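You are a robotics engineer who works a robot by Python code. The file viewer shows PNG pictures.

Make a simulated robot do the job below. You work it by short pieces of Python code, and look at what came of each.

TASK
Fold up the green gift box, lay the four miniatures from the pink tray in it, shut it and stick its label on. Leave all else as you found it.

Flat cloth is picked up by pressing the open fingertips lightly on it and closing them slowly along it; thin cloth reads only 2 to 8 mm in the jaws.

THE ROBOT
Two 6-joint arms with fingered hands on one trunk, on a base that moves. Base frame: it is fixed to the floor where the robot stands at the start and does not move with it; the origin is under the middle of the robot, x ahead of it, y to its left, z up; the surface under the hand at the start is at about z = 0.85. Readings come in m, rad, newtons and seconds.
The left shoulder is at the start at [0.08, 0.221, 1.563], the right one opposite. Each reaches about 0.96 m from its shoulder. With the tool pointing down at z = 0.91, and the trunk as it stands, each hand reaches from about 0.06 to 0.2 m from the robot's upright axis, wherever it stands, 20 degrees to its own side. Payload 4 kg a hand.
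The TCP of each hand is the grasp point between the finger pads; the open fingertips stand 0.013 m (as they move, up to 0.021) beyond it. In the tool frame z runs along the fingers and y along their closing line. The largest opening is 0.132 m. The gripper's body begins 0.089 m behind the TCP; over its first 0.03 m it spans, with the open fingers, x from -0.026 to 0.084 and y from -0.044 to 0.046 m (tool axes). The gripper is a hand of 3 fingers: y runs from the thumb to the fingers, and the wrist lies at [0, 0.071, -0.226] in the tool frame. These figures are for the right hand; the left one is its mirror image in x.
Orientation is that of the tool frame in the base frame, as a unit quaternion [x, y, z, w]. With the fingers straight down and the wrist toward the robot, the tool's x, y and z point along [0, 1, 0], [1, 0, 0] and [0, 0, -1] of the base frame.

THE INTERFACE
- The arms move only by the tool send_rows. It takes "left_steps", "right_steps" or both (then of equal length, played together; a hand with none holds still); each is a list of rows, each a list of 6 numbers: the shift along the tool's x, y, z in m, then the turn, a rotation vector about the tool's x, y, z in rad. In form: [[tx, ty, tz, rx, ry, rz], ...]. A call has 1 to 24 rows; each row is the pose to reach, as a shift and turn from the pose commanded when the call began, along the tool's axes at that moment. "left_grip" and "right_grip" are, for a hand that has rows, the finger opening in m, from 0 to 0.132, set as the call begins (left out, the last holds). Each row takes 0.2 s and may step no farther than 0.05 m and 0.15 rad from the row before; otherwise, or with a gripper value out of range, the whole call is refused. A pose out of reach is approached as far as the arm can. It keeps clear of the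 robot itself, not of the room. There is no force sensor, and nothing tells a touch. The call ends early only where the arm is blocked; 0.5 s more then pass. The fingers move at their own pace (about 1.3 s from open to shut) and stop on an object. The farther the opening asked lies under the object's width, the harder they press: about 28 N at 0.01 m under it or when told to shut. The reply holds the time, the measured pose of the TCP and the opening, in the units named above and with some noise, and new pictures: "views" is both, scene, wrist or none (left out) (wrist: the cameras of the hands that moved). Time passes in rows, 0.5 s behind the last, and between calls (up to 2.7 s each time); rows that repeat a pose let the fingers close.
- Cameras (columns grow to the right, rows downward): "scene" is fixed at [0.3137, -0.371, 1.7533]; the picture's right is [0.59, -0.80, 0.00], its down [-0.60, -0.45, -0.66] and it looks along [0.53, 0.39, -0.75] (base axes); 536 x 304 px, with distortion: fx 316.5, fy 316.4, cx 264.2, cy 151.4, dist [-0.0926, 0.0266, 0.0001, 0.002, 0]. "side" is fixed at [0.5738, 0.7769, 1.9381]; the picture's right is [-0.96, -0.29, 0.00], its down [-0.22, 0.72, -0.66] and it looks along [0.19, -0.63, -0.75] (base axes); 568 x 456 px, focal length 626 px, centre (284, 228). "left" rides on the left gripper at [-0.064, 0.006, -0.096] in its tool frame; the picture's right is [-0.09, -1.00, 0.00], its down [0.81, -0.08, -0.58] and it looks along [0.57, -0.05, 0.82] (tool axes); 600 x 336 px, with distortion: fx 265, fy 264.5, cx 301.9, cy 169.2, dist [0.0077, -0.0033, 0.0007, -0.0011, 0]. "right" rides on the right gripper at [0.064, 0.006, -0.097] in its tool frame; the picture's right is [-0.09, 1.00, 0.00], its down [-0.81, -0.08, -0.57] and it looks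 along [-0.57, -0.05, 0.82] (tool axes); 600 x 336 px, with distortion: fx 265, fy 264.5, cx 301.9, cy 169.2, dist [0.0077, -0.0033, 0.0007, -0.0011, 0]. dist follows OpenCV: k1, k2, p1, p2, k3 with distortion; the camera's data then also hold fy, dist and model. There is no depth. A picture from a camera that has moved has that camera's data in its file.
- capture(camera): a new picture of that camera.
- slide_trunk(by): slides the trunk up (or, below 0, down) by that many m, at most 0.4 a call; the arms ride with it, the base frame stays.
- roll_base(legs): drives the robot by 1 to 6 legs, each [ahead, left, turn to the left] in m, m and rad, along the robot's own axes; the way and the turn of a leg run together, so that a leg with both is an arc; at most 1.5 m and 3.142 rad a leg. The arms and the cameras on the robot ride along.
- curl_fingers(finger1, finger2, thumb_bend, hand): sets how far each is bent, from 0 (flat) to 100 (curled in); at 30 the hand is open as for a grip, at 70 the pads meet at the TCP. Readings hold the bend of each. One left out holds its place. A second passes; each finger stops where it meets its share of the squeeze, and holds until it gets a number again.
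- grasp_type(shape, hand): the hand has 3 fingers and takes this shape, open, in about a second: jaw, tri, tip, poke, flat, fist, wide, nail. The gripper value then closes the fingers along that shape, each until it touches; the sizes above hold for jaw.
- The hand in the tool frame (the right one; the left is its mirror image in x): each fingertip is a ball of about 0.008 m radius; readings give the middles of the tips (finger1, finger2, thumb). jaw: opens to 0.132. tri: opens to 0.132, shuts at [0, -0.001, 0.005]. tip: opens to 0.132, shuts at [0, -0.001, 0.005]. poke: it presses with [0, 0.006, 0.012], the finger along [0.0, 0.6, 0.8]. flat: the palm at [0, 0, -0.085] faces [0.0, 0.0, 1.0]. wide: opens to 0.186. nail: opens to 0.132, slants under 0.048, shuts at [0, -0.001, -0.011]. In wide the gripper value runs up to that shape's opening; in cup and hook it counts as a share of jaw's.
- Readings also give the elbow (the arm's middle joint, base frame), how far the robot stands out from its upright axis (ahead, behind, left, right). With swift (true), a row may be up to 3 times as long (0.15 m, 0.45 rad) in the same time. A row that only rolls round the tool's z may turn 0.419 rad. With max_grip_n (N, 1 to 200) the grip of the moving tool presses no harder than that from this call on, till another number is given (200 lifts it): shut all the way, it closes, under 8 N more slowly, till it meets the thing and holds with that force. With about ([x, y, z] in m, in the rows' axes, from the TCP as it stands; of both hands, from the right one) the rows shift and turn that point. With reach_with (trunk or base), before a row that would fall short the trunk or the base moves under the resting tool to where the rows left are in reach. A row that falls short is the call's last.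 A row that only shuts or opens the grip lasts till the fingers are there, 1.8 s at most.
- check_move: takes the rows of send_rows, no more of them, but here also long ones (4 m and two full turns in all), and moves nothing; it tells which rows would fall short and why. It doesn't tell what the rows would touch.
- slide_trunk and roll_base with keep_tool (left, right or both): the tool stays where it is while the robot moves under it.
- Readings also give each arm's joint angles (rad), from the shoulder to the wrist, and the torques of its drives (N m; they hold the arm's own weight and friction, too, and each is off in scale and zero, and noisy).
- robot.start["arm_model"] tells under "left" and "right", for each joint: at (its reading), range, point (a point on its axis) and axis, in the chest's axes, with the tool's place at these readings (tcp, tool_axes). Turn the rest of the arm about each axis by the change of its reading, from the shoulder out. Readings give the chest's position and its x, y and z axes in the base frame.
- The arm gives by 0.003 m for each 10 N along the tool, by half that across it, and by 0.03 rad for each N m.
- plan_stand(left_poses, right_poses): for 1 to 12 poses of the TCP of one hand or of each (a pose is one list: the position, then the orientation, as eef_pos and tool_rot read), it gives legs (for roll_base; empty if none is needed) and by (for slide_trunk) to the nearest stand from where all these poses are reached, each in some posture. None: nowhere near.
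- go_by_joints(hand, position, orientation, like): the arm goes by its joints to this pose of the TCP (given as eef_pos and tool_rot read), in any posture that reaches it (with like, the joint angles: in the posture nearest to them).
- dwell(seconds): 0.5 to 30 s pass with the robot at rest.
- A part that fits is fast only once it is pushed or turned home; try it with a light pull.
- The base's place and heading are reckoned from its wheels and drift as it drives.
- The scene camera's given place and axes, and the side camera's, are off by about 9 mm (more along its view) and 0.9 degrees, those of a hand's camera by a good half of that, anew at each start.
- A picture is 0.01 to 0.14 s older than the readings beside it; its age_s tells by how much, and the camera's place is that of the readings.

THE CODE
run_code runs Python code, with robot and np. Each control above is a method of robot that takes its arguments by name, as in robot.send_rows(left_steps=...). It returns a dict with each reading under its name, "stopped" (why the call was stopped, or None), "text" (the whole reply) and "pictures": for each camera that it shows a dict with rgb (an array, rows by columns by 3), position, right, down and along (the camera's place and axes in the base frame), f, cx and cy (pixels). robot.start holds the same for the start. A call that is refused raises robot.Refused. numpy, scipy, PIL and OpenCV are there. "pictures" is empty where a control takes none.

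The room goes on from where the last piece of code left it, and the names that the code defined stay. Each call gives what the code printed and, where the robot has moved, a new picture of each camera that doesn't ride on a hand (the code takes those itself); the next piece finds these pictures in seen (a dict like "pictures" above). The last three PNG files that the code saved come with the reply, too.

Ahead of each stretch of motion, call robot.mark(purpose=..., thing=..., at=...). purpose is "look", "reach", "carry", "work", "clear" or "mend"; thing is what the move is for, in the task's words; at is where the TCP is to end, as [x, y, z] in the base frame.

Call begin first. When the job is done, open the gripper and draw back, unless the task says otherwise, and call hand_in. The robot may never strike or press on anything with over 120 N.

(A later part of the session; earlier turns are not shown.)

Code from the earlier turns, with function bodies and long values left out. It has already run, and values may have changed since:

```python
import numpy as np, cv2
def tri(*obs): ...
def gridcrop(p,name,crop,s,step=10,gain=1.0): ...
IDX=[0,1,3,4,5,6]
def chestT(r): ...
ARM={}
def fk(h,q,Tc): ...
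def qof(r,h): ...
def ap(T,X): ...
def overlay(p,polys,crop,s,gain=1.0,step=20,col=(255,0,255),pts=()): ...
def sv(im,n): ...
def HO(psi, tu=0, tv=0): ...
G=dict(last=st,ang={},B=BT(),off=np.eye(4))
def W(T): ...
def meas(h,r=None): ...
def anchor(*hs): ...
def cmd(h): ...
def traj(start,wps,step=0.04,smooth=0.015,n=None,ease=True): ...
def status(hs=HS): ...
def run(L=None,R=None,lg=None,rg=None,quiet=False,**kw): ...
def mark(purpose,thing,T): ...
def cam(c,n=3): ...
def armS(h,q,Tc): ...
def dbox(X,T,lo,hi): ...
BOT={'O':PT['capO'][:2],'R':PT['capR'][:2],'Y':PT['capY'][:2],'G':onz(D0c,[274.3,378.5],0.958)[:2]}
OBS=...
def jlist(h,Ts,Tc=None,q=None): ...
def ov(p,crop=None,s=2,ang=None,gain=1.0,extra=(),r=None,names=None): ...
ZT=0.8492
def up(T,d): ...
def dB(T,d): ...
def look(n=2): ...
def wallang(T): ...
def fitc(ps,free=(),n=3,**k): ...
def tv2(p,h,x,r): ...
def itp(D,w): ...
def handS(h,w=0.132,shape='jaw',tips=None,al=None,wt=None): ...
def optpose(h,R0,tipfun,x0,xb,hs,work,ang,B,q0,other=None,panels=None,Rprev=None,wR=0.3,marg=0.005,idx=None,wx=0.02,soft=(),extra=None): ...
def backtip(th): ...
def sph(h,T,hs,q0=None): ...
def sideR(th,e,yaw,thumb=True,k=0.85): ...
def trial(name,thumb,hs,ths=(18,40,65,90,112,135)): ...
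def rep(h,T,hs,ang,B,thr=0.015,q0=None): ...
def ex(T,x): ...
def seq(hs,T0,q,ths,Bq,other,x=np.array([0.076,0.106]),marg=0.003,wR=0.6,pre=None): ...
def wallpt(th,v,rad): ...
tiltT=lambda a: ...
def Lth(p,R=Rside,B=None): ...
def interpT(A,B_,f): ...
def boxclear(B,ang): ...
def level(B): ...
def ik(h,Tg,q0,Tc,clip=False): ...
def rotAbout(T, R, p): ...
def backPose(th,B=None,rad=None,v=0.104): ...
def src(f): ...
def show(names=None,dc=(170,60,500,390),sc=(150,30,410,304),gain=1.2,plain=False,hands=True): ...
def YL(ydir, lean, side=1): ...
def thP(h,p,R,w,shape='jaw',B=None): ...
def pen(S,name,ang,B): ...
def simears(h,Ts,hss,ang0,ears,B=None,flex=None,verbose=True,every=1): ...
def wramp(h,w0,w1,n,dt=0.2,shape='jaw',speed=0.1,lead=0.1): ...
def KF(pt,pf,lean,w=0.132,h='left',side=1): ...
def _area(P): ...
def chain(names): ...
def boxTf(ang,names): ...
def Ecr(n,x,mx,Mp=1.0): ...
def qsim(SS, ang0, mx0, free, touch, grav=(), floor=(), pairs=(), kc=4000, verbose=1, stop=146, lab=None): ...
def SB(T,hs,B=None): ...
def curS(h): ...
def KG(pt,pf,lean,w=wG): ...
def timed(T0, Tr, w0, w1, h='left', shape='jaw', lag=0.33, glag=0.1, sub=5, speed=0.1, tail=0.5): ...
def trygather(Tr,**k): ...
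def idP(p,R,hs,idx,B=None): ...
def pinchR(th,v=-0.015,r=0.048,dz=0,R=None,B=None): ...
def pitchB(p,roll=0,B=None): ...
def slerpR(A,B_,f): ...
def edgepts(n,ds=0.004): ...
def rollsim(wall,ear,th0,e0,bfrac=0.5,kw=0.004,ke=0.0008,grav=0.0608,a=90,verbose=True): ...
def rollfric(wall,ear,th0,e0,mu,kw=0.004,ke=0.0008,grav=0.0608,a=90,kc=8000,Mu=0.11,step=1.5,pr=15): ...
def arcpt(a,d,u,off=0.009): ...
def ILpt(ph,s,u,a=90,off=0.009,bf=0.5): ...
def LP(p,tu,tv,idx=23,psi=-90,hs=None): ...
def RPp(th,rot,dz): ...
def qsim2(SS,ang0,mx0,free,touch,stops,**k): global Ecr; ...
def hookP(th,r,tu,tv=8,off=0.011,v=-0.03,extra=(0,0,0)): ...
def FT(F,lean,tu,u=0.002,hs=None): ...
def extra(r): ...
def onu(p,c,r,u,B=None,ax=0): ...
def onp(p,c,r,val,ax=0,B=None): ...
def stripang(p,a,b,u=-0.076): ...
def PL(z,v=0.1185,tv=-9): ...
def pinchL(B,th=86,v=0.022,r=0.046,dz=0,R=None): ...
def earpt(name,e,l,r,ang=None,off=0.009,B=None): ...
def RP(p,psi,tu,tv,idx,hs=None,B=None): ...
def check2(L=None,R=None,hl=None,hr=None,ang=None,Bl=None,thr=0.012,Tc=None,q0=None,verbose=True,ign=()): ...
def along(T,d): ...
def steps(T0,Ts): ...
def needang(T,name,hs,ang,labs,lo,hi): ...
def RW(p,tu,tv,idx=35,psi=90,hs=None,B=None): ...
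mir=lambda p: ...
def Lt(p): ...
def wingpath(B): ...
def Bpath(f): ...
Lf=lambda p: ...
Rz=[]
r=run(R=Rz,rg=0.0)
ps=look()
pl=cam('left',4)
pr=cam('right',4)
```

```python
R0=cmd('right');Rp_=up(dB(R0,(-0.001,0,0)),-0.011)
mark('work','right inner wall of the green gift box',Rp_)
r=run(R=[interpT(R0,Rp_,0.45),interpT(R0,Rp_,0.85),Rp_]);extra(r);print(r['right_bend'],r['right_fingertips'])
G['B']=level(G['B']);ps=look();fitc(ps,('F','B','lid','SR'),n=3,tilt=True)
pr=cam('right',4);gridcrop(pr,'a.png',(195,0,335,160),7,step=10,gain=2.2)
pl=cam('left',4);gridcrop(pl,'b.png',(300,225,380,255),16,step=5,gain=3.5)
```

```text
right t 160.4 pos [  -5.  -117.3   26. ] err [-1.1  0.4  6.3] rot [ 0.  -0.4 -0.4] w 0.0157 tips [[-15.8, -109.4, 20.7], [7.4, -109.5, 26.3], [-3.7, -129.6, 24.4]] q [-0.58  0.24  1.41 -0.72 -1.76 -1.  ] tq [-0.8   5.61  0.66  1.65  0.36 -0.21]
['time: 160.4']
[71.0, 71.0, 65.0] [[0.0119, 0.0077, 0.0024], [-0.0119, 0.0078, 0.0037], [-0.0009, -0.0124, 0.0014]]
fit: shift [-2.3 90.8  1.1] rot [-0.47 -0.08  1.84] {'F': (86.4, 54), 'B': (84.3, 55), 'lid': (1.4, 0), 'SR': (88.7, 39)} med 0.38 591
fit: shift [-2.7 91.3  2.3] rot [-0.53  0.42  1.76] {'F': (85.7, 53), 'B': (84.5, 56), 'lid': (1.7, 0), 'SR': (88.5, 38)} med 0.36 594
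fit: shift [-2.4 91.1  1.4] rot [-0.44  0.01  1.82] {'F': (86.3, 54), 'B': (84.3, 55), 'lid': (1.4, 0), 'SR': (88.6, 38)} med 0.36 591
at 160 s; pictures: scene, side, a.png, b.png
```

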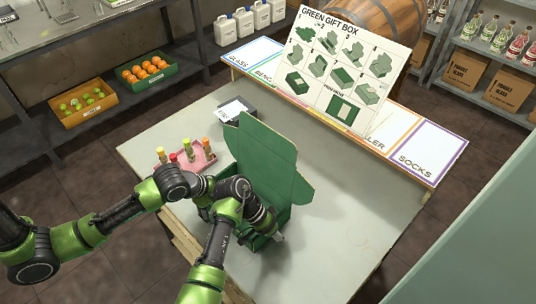

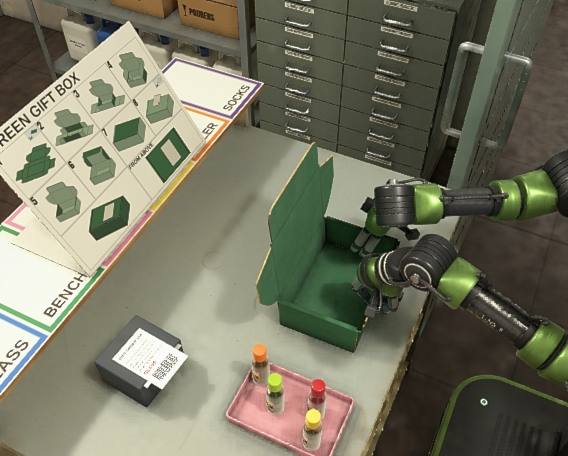

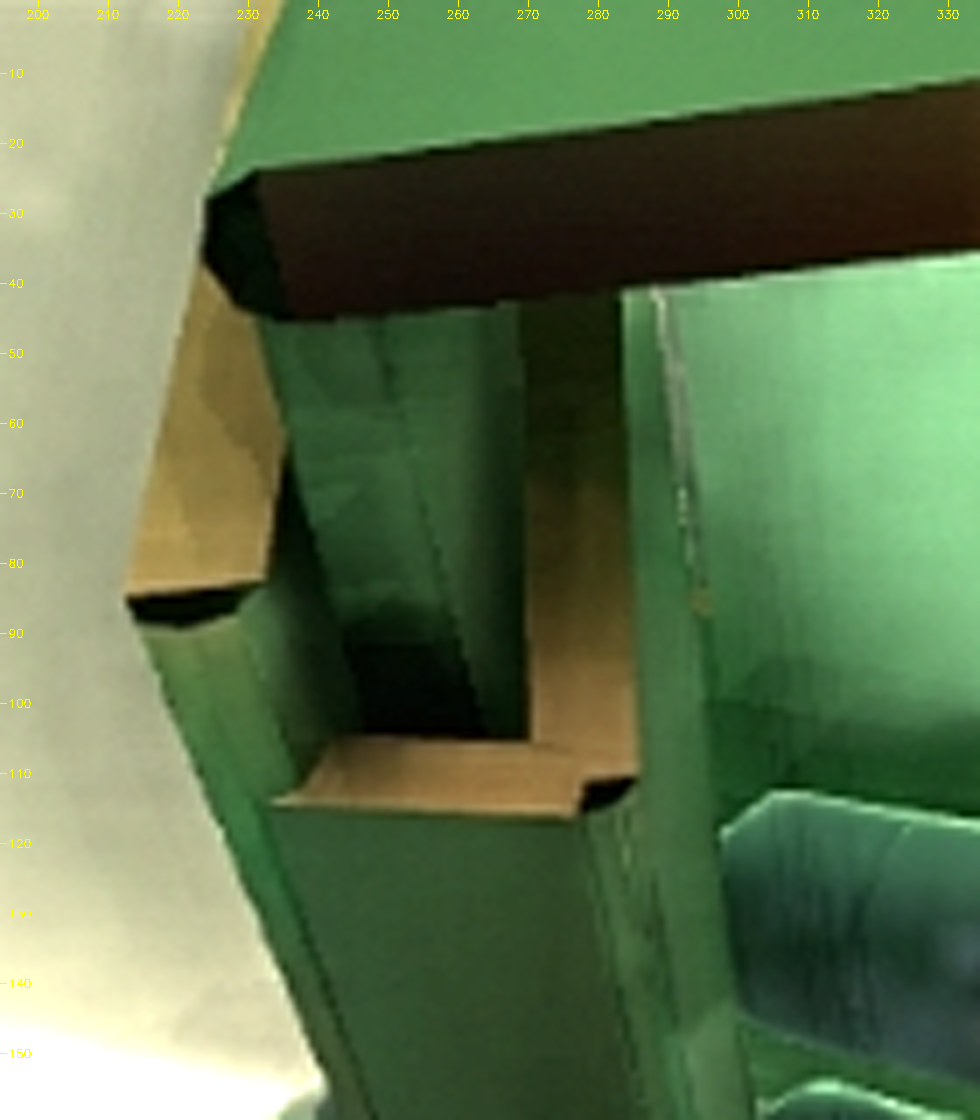

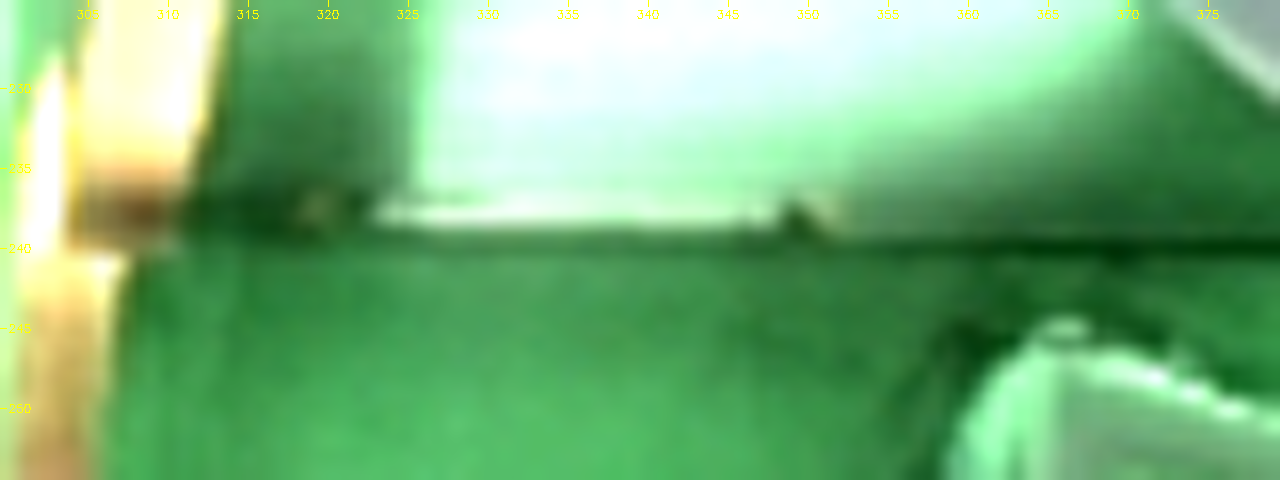

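```python
stripang(pr,(233.7,114),(276,116.2))
Rm=meas('right')
mark('work','right inner wall of the green gift box',Rm)
r=run(R=[cmd('right')],rg=0.026);extra(r);print(r['right_bend'],r['right_fingertips'])
G['B']=level(G['B']);ps=look();fitc(ps,('F','B','lid','SR'),n=3)
pr=cam('right',4);sv(ov(pr,(150,0,450,260),4,gain=2.0,names=[]),'a.png')
pl=cam('left',4);sv(ov(pl,(280,200,540,336),5,gain=2.5,names=[]),'b.png')
```

```text
[ -76.  -122.1   81.6] [ -76.  -116.7   83. ] slant -14.1
right t 161.9 pos [  -4.6 -118.8   17.9] err [-0.5 -0.4 -3.1] rot [-0.   0.2 -0.2] w 0.0252 tips [[-14.7, -100.0, 10.7], [8.0, -98.9, 17.7], [-3.0, -139.8, 13.3]] q [-0.58  0.24  1.39 -0.71 -1.75 -1.  ] tq [ 0.74 12.12  6.43 -0.24  0.02 -0.02]
['time: 161.9']
[64.0, 63.0, 62.0] [[0.0119, 0.0185, 0.0048], [-0.0119, 0.0198, 0.0047], [-0.0004, -0.0212, 0.0041]]
fit: shift [-2.4 91.1  0. ] rot [0.   0.   1.96] {'F': (86.5, 55), 'B': (84.2, 54), 'lid': (1.4, 0), 'SR': (87.3, 38)} med 0.39 597
fit: shift [-2.4 91.1  0. ] rot [0.   0.   1.95] {'F': (86.5, 55), 'B': (84.2, 56), 'lid': (1.4, 0), 'SR': (87.3, 38)} med 0.38 601
fit: shift [-2.4 91.1  0. ] rot [0.   0.   1.96] {'F': (86.5, 55), 'B': (84.2, 54), 'lid': (1.3, 0), 'SR': (87.3, 38)} med 0.38 598
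at 162 s; pictures: scene, side, a.png, b.png
```

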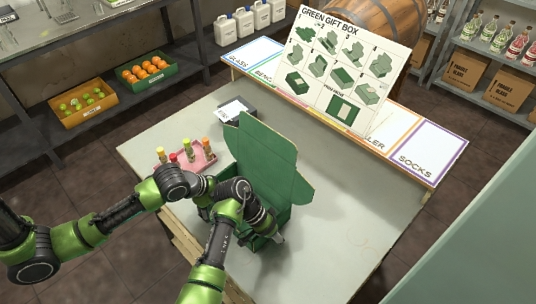

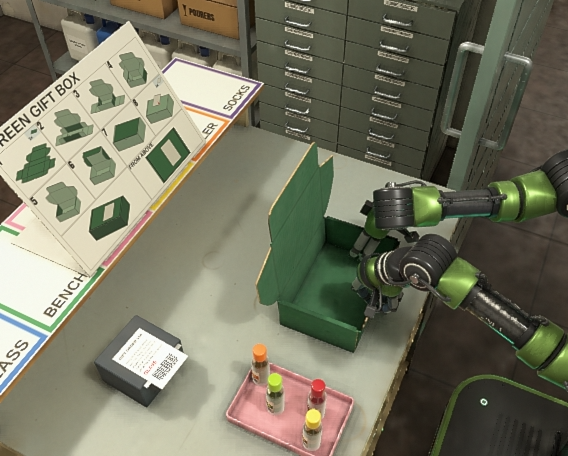

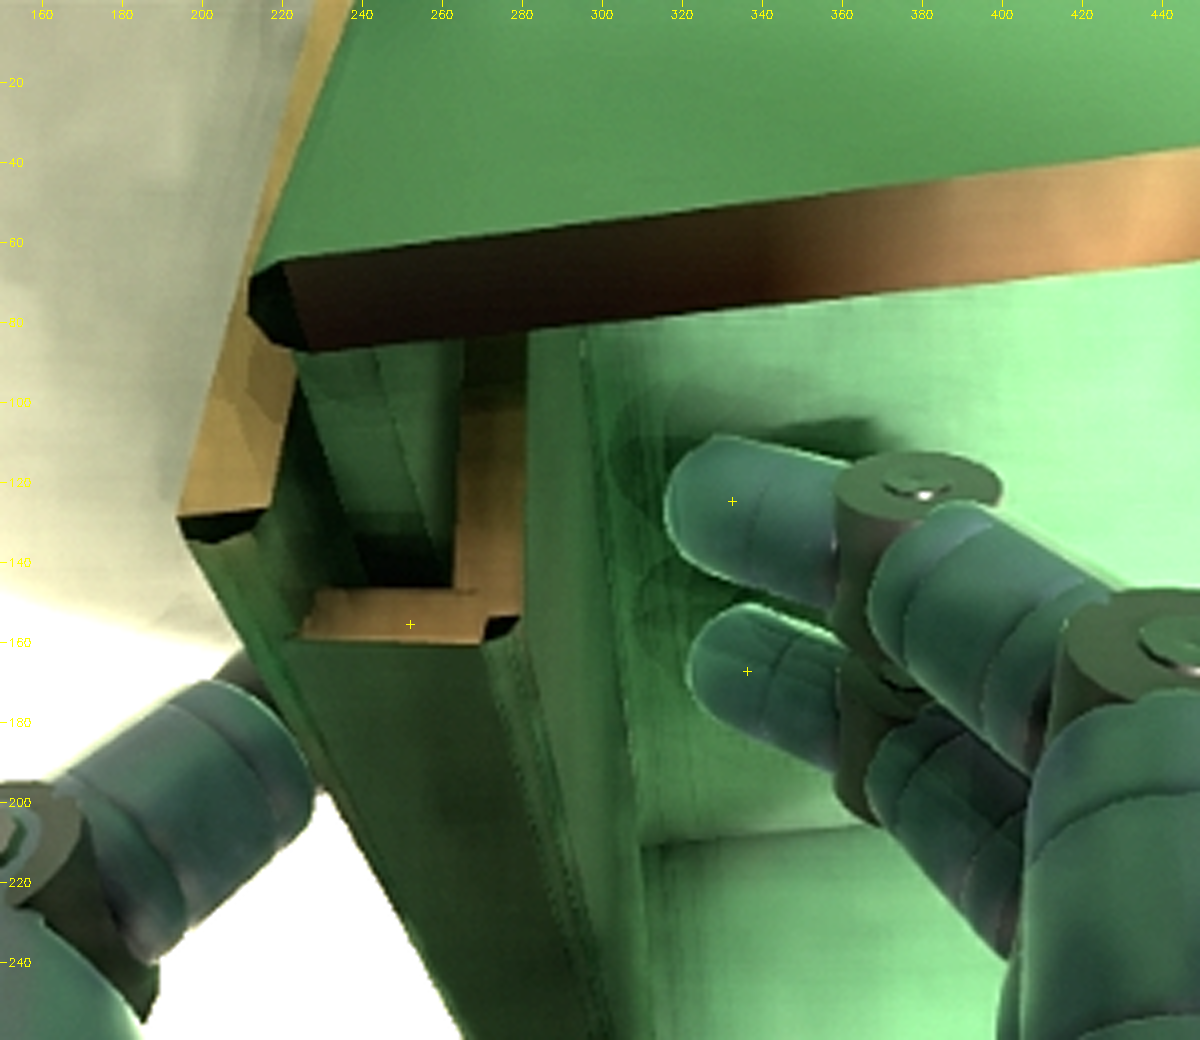

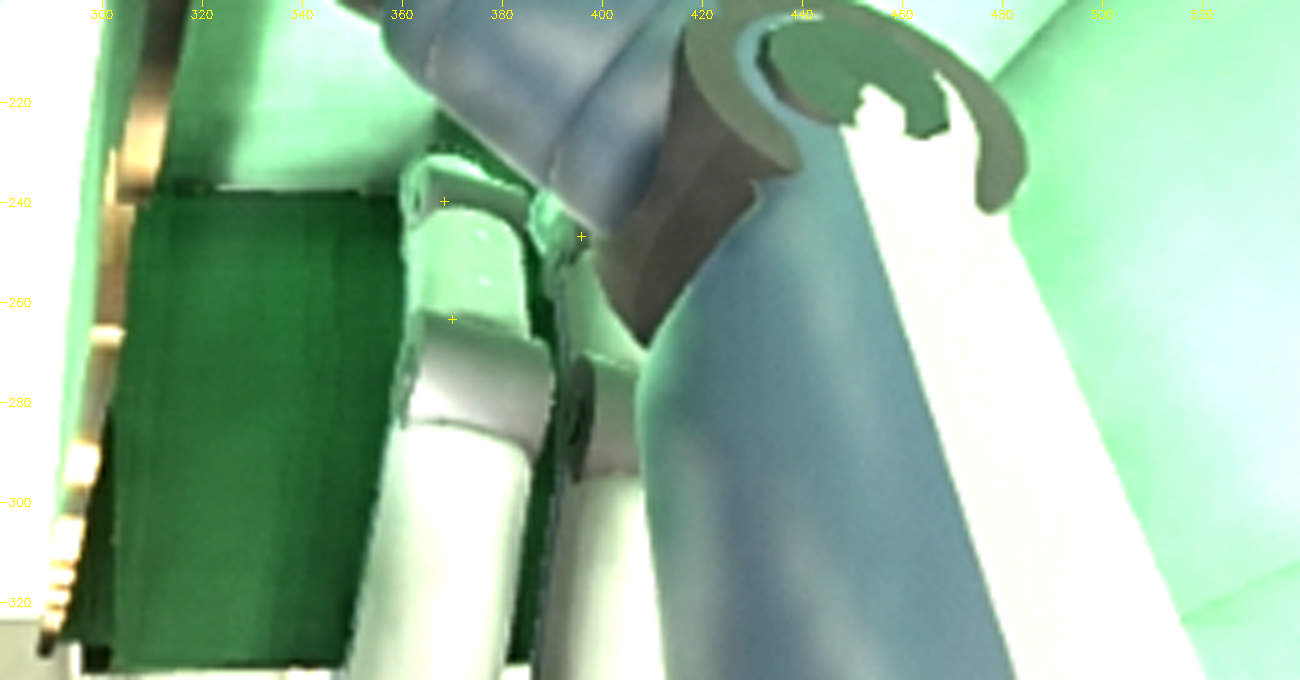

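```python
stripang(pr,(224,158.8),(269.5,160.2))
Bf=G['B'].copy();Bi=np.linalg.inv(Bf);G['ang'].update(SR=88,TR=80,IR=101);angR=dict(G['ang'])
anchor('right');R0=cmd('right');h26=handS('right',0.025,tips=G['last']['right_fingertips'])
def PR(z,v=0.1195,tv=9): return idP((-0.004,-v,z),HO(90,18,tv),h26,11,Bf)
wp=[dB(R0,(0,-0.003,0.078)),PR(0.103,0.105,6),PR(0.104,0.118),PR(0.095)]
Rq=traj(R0,wp,step=0.034,smooth=0.004)+[PR(0.088),PR(0.0835)];print(len(Rq),steps(R0,Rq))
check2(R=Rq,hr=h26,ang=angR,thr=0.008,ign=(('l','F'),))
for T in Rq: print(np.round(SB(T,h26)[[11,23,35],:3]*1000).tolist())
```

```text
[ -76.  -122.4   82.5] [ -76.  -117.1   83.5] slant -10.3
7 (np.float64(0.031), 0.093)
n 7 jointmargin {'left': (0.18, 5, 6), 'right': (0.11, 4, 2)} maxdq {'left': 0.0, 'right': 0.09} qend {'left': [-0.23, -0.2, 1.95, -0.05, -0.98, -2.82], 'right': [-0.48, 0.21, 1.63, -0.63, -1.81, -1.15]}
   r f1-TR -6@6 ; r f1-IR -5@6 ; r f1-SR -2@6 ; r f2-TR 2@6 ; r f2-IR 2@6 ; r f2-SR 4@6 ; LR - 38@0,body,wrist
[[-15.0, -101.0, 30.0], [8.0, -99.0, 37.0], [-4.0, -140.0, 33.0]]
[[-15.0, -102.0, 61.0], [8.0, -101.0, 68.0], [-4.0, -142.0, 64.0]]
[[-14.0, -103.0, 92.0], [9.0, -102.0, 99.0], [-2.0, -143.0, 94.0]]
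[[-4.0, -112.0, 104.0], [19.0, -112.0, 111.0], [7.0, -152.0, 103.0]]
[[-4.0, -119.0, 95.0], [19.0, -119.0, 103.0], [7.0, -159.0, 93.0]]
[[-4.0, -119.0, 88.0], [19.0, -119.0, 96.0], [7.0, -159.0, 86.0]]
[[-4.0, -119.0, 84.0], [19.0, -119.0, 91.0], [7.0, -159.0, 82.0]]
at 162 s; pictures: none, as the robot has not moved
```

```python
mark('work','top of the right side wall of the green gift box',Rq[-1])
r=run(R=Rq);extra(r)
ps=look();fitc(ps,('F','B','lid','SR'),n=3);show(gain=1.5)
pl=cam('left',4);sv(ov(pl,(280,200,540,336),5,gain=2.5,names=[]),'c.png')
```

```text
right t 163.8 pos [   4.9 -137.    93.1] err [-1.   2.1  4.3] rot [ 0.2 -0.1  0.3] w 0.0262 tips [[-4.5, -115.0, 88.1], [17.6, -116.3, 95.8], [6.5, -157.9, 85.6]] q [-0.48  0.2   1.66 -0.63 -1.82 -1.16] tq [ 1.53  9.42  3.4  -0.35 -0.06 -0.02]
['time: 163.8']
fit: shift [-0.4 90.8  0. ] rot [0.   0.   1.82] {'F': (85.0, 48), 'B': (85.9, 54), 'lid': (-0.4, 0), 'SR': (89.1, 47)} med 0.39 578
fit: shift [-0.4 90.8  0. ] rot [0.   0.   1.81] {'F': (85.0, 47), 'B': (85.9, 54), 'lid': (-0.4, 0), 'SR': (89.1, 47)} med 0.38 575
fit: shift [-0.4 90.8  0. ] rot [0.   0.   1.81] {'F': (84.9, 48), 'B': (85.9, 54), 'lid': (-0.4, 0), 'SR': (89.1, 47)} med 0.4 577
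at 164 s; pictures: scene, side, a.png, b.png, c.png
```

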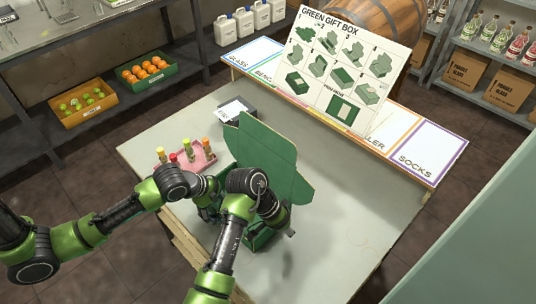

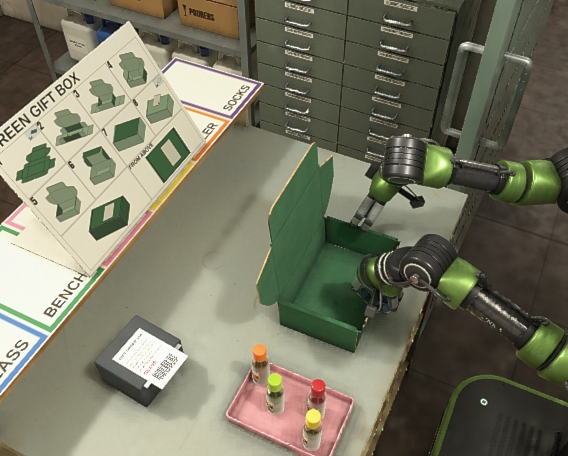

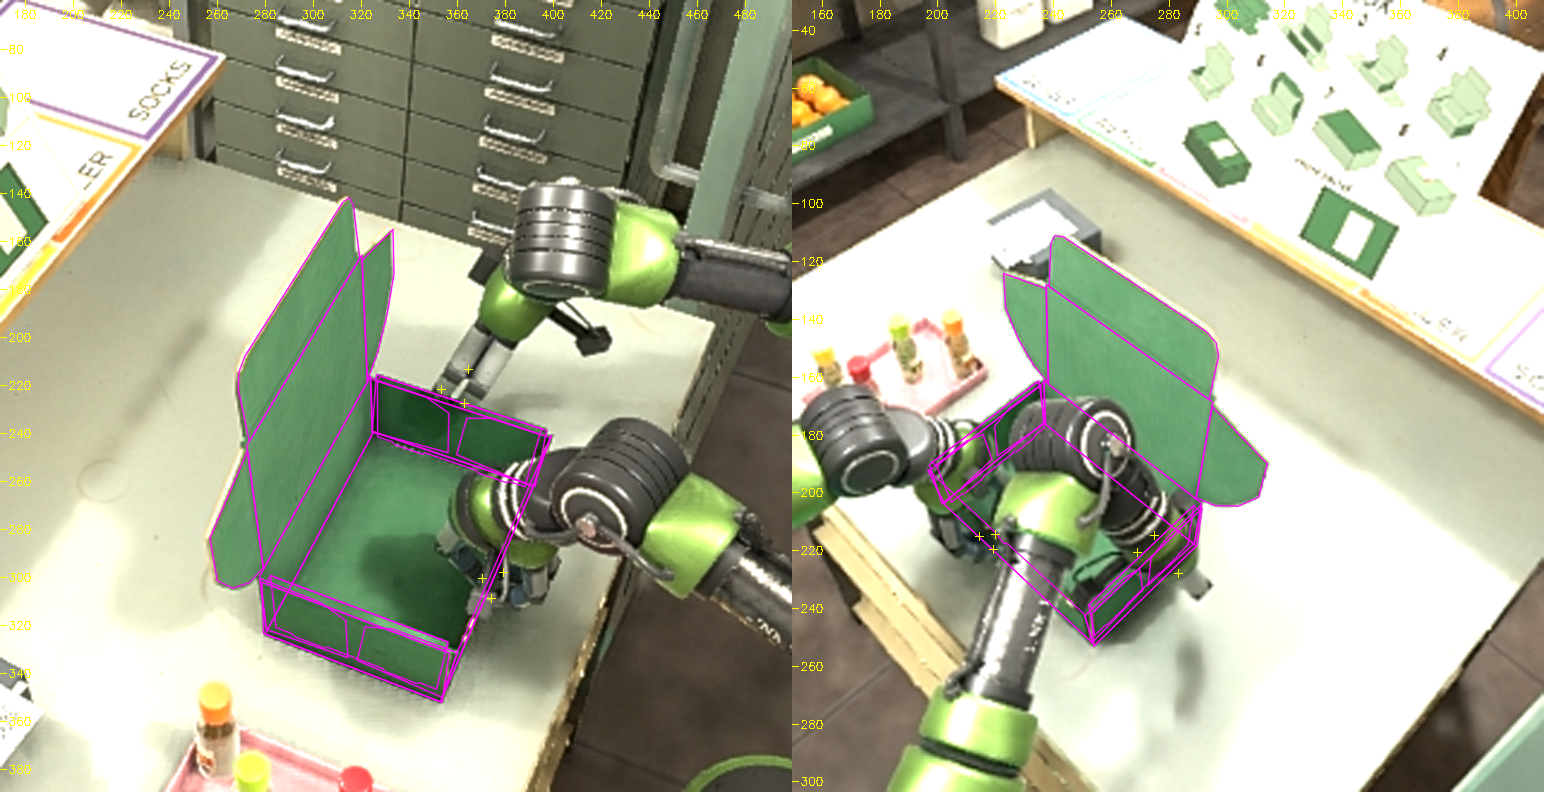

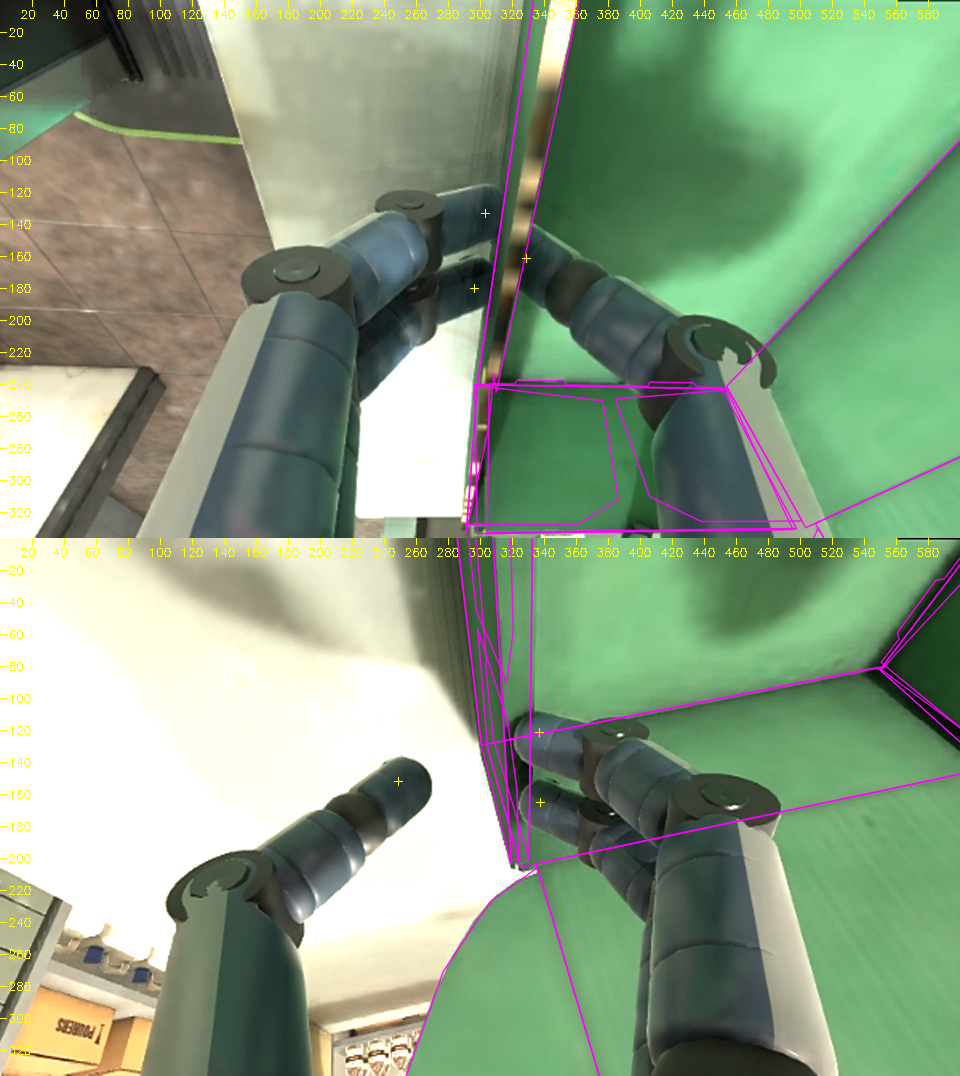

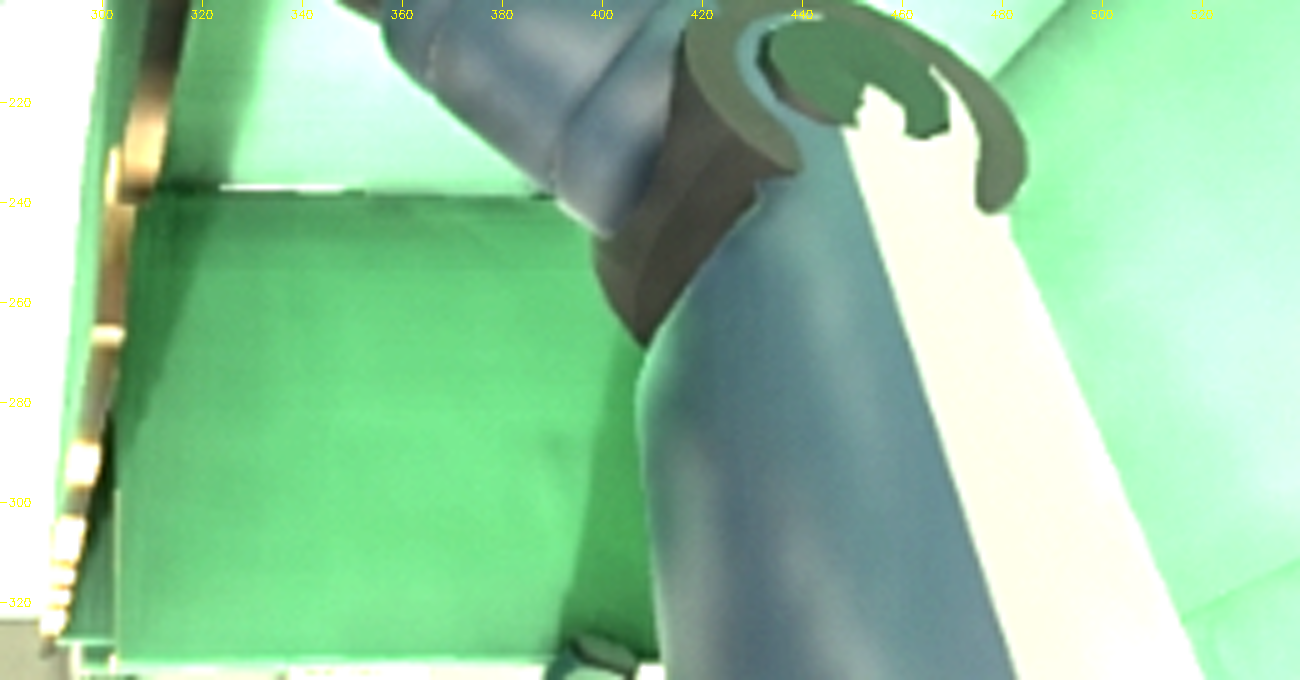

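```python
Bf=G['B'].copy();Bi=np.linalg.inv(Bf)
psd=cam('side',8);psc=cam('scene',8)
gridcrop(psd,'a.png',(215,330,365,456),9,step=10,gain=1.15)
gridcrop(psc,'b.png',(145,130,225,195),15,step=5,gain=1.0)
print({k:np.round(ap(Bi,np.r_[v,ZT])[:2],4) for k,v in BOT.items()})
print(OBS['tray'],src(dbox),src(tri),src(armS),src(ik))
```

```text
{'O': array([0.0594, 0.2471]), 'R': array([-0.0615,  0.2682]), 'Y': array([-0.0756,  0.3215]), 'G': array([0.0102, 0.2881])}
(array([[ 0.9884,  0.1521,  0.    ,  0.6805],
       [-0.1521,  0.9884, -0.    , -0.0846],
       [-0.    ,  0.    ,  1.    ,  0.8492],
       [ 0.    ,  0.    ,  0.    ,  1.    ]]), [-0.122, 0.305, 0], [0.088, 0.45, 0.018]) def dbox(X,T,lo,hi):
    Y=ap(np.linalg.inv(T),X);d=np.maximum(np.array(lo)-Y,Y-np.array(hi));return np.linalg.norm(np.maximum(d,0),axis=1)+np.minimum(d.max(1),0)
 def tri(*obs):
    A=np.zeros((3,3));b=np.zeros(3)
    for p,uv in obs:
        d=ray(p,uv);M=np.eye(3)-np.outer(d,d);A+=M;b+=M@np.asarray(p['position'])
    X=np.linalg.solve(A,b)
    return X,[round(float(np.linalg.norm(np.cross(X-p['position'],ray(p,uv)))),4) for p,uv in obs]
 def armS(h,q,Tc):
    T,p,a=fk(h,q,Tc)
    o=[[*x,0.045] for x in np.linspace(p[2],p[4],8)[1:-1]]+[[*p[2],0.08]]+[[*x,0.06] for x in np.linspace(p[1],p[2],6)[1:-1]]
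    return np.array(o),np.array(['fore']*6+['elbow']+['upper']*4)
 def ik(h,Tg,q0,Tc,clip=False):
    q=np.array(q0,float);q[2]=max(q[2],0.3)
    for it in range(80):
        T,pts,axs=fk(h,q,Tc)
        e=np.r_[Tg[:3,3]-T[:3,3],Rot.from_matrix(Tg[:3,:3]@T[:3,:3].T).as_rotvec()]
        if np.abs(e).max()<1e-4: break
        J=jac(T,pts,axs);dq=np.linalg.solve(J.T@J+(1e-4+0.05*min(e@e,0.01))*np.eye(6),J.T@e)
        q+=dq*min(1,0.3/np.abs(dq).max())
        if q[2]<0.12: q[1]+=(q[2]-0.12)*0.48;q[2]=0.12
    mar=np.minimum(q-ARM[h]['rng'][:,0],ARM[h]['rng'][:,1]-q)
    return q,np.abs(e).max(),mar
at 164 s; pictures: a.png, b.png
```

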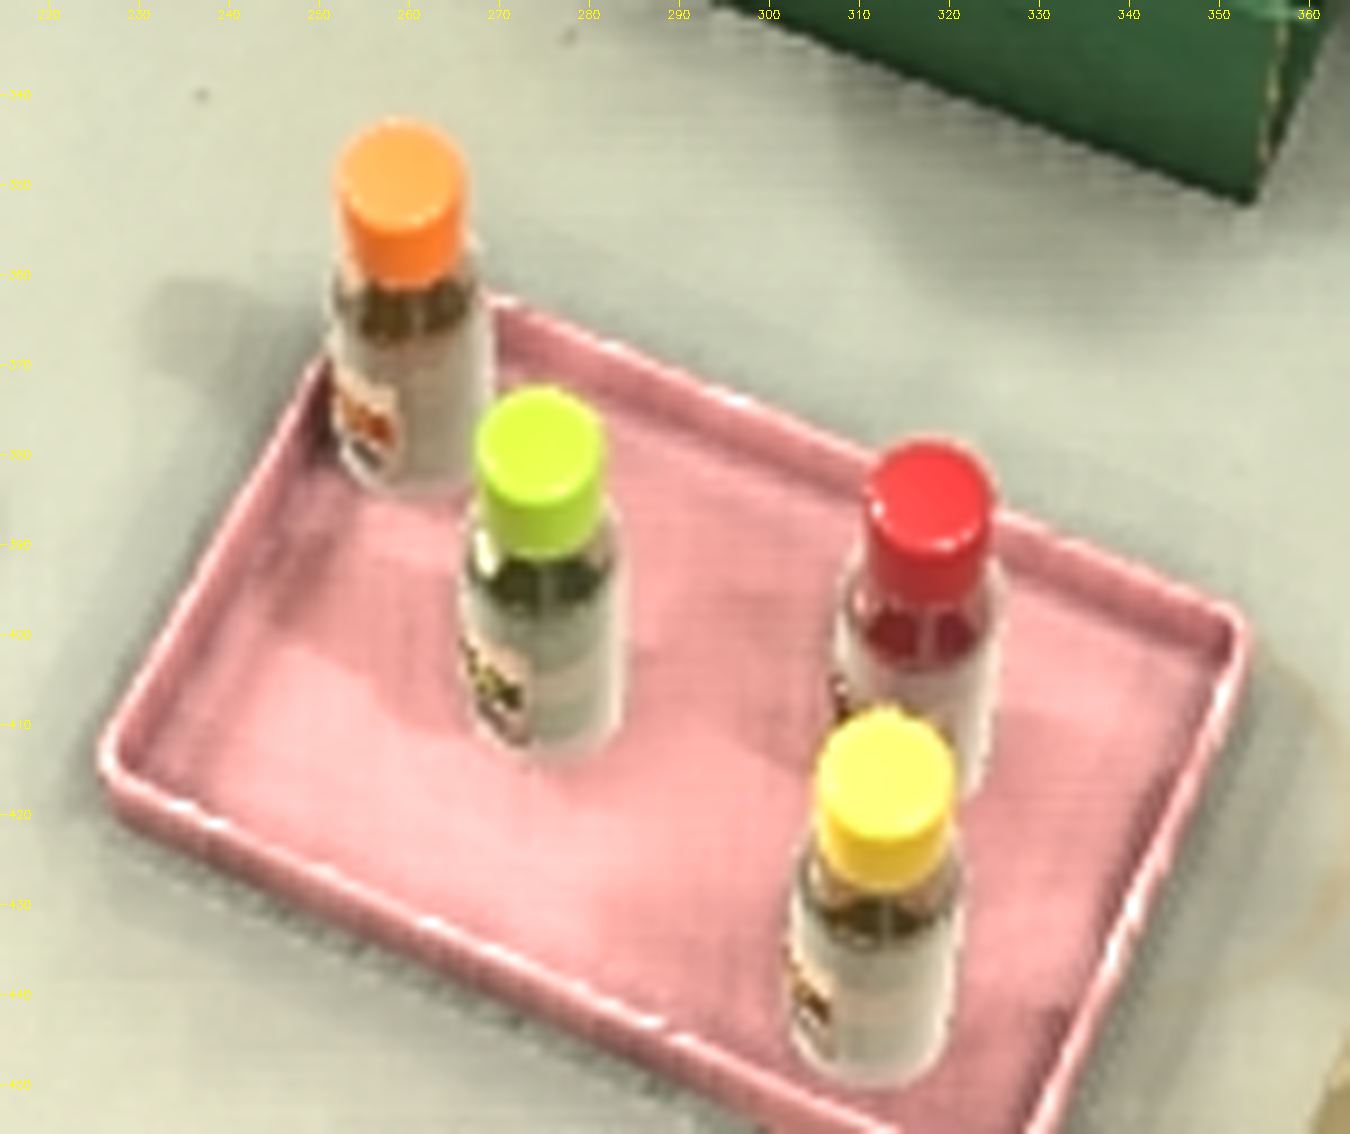

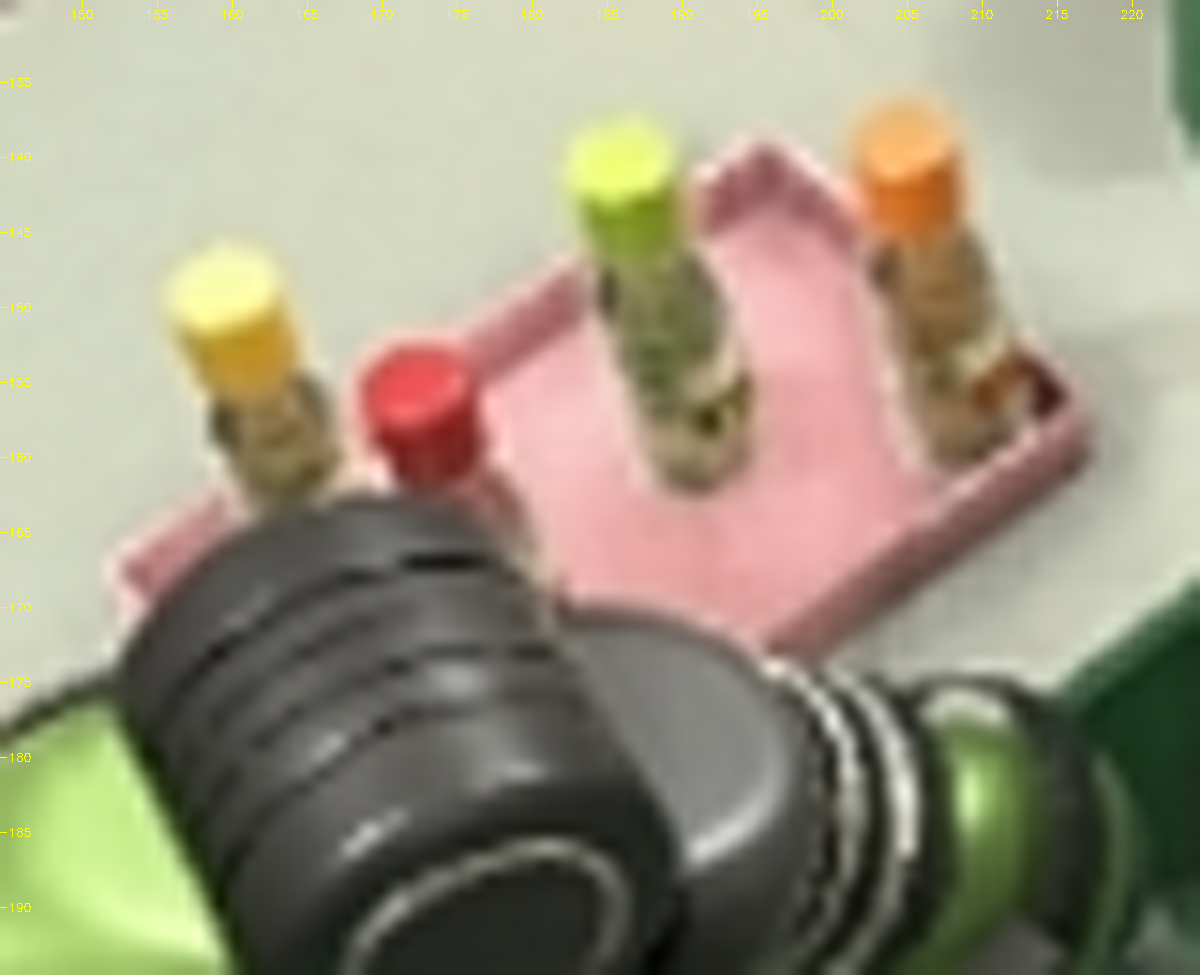

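```python
capS={'O':(259.3,348.7),'G':(274.6,378.7),'R':(317.8,384.6),'Y':(313.0,415.0)};capC={'O':(205,139),'G':(186,140.3),'R':(172.4,155.1),'Y':(159.6,148.7)}
for k in capS:
    X,e=tri((psd,capS[k]),(psc,capC[k]));dep=(X-psd['position'])@psd['along']
    print(k,np.round(ap(Bi,X)*1000,1),e,'mm/px',round(dep/psd['f']*1000,2),np.round(ap(Bi,np.r_[BOT[k],ZT])[:2]*1000,1))
def botlines(c,prof=((0.003,0.0163),(0.066,0.0163),(0.082,0.0122),(0.109,0.0122))):
    o=[]
    for z,rr in prof:
        a=np.linspace(0,2*np.pi,24);o.append(np.c_[c[0]+rr*np.cos(a),c[1]+rr*np.sin(a),np.full(24,ZT+z)])
    return o
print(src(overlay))
sv(overlay(psd,[x for k in BOT for x in botlines(BOT[k])],(215,330,365,456),9,1.15),'a.png')
```

```text
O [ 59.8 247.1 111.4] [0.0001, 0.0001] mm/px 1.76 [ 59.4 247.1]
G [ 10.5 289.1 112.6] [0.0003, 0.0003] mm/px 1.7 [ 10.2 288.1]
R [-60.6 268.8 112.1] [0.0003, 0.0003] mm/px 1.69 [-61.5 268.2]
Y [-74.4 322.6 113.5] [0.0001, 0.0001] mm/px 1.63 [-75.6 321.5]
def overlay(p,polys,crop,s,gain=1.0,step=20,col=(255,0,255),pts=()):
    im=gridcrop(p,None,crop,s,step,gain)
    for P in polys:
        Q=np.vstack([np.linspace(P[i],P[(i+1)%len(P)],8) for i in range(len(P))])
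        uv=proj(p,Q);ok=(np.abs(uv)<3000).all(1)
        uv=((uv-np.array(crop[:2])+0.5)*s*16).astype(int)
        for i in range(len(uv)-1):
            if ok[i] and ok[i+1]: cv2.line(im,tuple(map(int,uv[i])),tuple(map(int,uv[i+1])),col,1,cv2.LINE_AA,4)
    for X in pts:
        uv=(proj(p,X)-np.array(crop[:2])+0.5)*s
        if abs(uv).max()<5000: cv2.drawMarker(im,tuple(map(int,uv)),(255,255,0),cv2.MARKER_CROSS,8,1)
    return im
at 164 s; pictures: a.png
```

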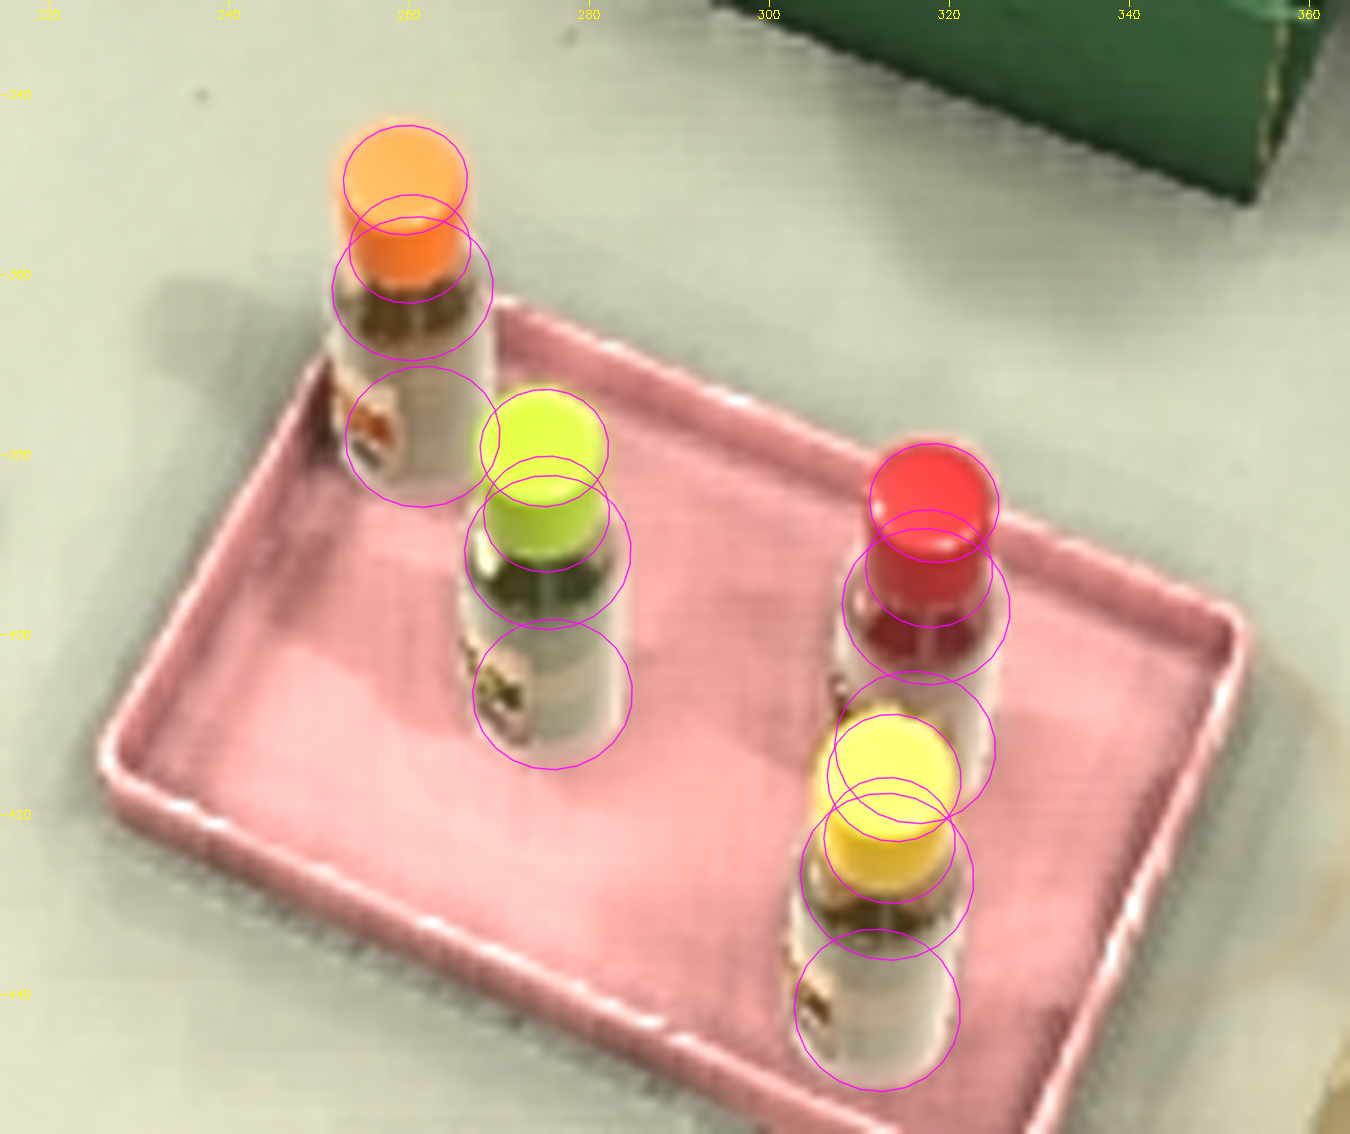

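```python
print(np.round(ARM['left']['rng'],2),IDX,G['last']['left_joints'] if 'left_joints' in G['last'] else [k for k in G['last']])
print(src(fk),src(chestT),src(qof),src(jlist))
Tc=W(chestT(G['last']));T,p,a=fk('left',qof(G['last'],'left'),Tc)
print(np.round(ap(Bi,np.array(p)),3));print(np.round(np.array(a)@Bf[:3,:3],2));print('flange axis in tool',np.round(T[:3,:3].T@a[-1],3))
print({k:G['last'][k] for k in G['last'] if k.startswith(('chest','trunk','robot','stands'))})
print(robot.start['text'][:1500])
```

```text
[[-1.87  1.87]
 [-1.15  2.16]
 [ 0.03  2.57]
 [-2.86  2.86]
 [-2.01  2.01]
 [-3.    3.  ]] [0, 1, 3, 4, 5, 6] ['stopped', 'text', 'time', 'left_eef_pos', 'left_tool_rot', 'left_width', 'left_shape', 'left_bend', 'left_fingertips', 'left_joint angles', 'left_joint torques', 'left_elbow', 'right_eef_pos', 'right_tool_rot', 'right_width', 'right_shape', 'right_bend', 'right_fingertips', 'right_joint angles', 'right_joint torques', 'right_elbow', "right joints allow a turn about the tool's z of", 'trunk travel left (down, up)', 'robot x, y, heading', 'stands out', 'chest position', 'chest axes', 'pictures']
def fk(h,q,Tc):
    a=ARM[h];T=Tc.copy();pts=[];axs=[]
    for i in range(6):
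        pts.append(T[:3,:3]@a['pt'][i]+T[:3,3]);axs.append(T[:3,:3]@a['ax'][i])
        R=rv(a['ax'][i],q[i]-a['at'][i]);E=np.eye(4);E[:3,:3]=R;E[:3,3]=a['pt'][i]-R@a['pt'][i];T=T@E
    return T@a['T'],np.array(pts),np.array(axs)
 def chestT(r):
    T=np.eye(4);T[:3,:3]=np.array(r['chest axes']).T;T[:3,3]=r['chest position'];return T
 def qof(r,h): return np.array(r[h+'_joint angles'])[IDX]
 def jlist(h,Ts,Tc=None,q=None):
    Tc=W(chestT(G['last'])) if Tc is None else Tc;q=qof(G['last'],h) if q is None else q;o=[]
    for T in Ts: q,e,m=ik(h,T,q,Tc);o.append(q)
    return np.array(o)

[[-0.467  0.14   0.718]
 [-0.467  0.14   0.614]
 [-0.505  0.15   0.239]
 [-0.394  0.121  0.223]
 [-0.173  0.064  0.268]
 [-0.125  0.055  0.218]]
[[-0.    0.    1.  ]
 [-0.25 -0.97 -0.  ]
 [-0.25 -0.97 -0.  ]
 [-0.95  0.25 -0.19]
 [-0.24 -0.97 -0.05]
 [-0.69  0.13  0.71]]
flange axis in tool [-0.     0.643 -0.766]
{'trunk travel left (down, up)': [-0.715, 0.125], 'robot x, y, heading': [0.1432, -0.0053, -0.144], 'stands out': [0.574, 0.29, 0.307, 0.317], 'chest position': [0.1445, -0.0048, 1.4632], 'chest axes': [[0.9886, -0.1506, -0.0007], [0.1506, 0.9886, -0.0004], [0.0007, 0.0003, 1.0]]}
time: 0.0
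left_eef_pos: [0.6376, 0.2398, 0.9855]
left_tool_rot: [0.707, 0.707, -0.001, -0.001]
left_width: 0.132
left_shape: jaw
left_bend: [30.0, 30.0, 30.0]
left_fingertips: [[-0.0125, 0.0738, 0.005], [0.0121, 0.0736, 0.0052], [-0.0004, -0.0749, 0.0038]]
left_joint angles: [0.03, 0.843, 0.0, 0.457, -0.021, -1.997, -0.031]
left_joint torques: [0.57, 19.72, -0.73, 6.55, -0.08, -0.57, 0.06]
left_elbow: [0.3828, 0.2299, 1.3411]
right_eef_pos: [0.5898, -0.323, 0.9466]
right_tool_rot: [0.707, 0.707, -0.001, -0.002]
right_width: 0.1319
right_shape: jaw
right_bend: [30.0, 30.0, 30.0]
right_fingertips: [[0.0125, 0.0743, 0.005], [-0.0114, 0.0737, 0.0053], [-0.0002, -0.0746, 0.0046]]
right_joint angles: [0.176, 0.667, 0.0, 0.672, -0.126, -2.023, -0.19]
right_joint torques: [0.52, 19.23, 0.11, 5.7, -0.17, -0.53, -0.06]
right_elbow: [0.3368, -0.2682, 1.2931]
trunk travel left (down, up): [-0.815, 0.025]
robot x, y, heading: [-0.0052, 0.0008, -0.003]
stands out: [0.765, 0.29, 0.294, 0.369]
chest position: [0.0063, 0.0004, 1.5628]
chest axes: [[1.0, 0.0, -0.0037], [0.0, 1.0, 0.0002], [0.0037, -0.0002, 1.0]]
at 164 s; pictures: none, as the robot has not moved
```

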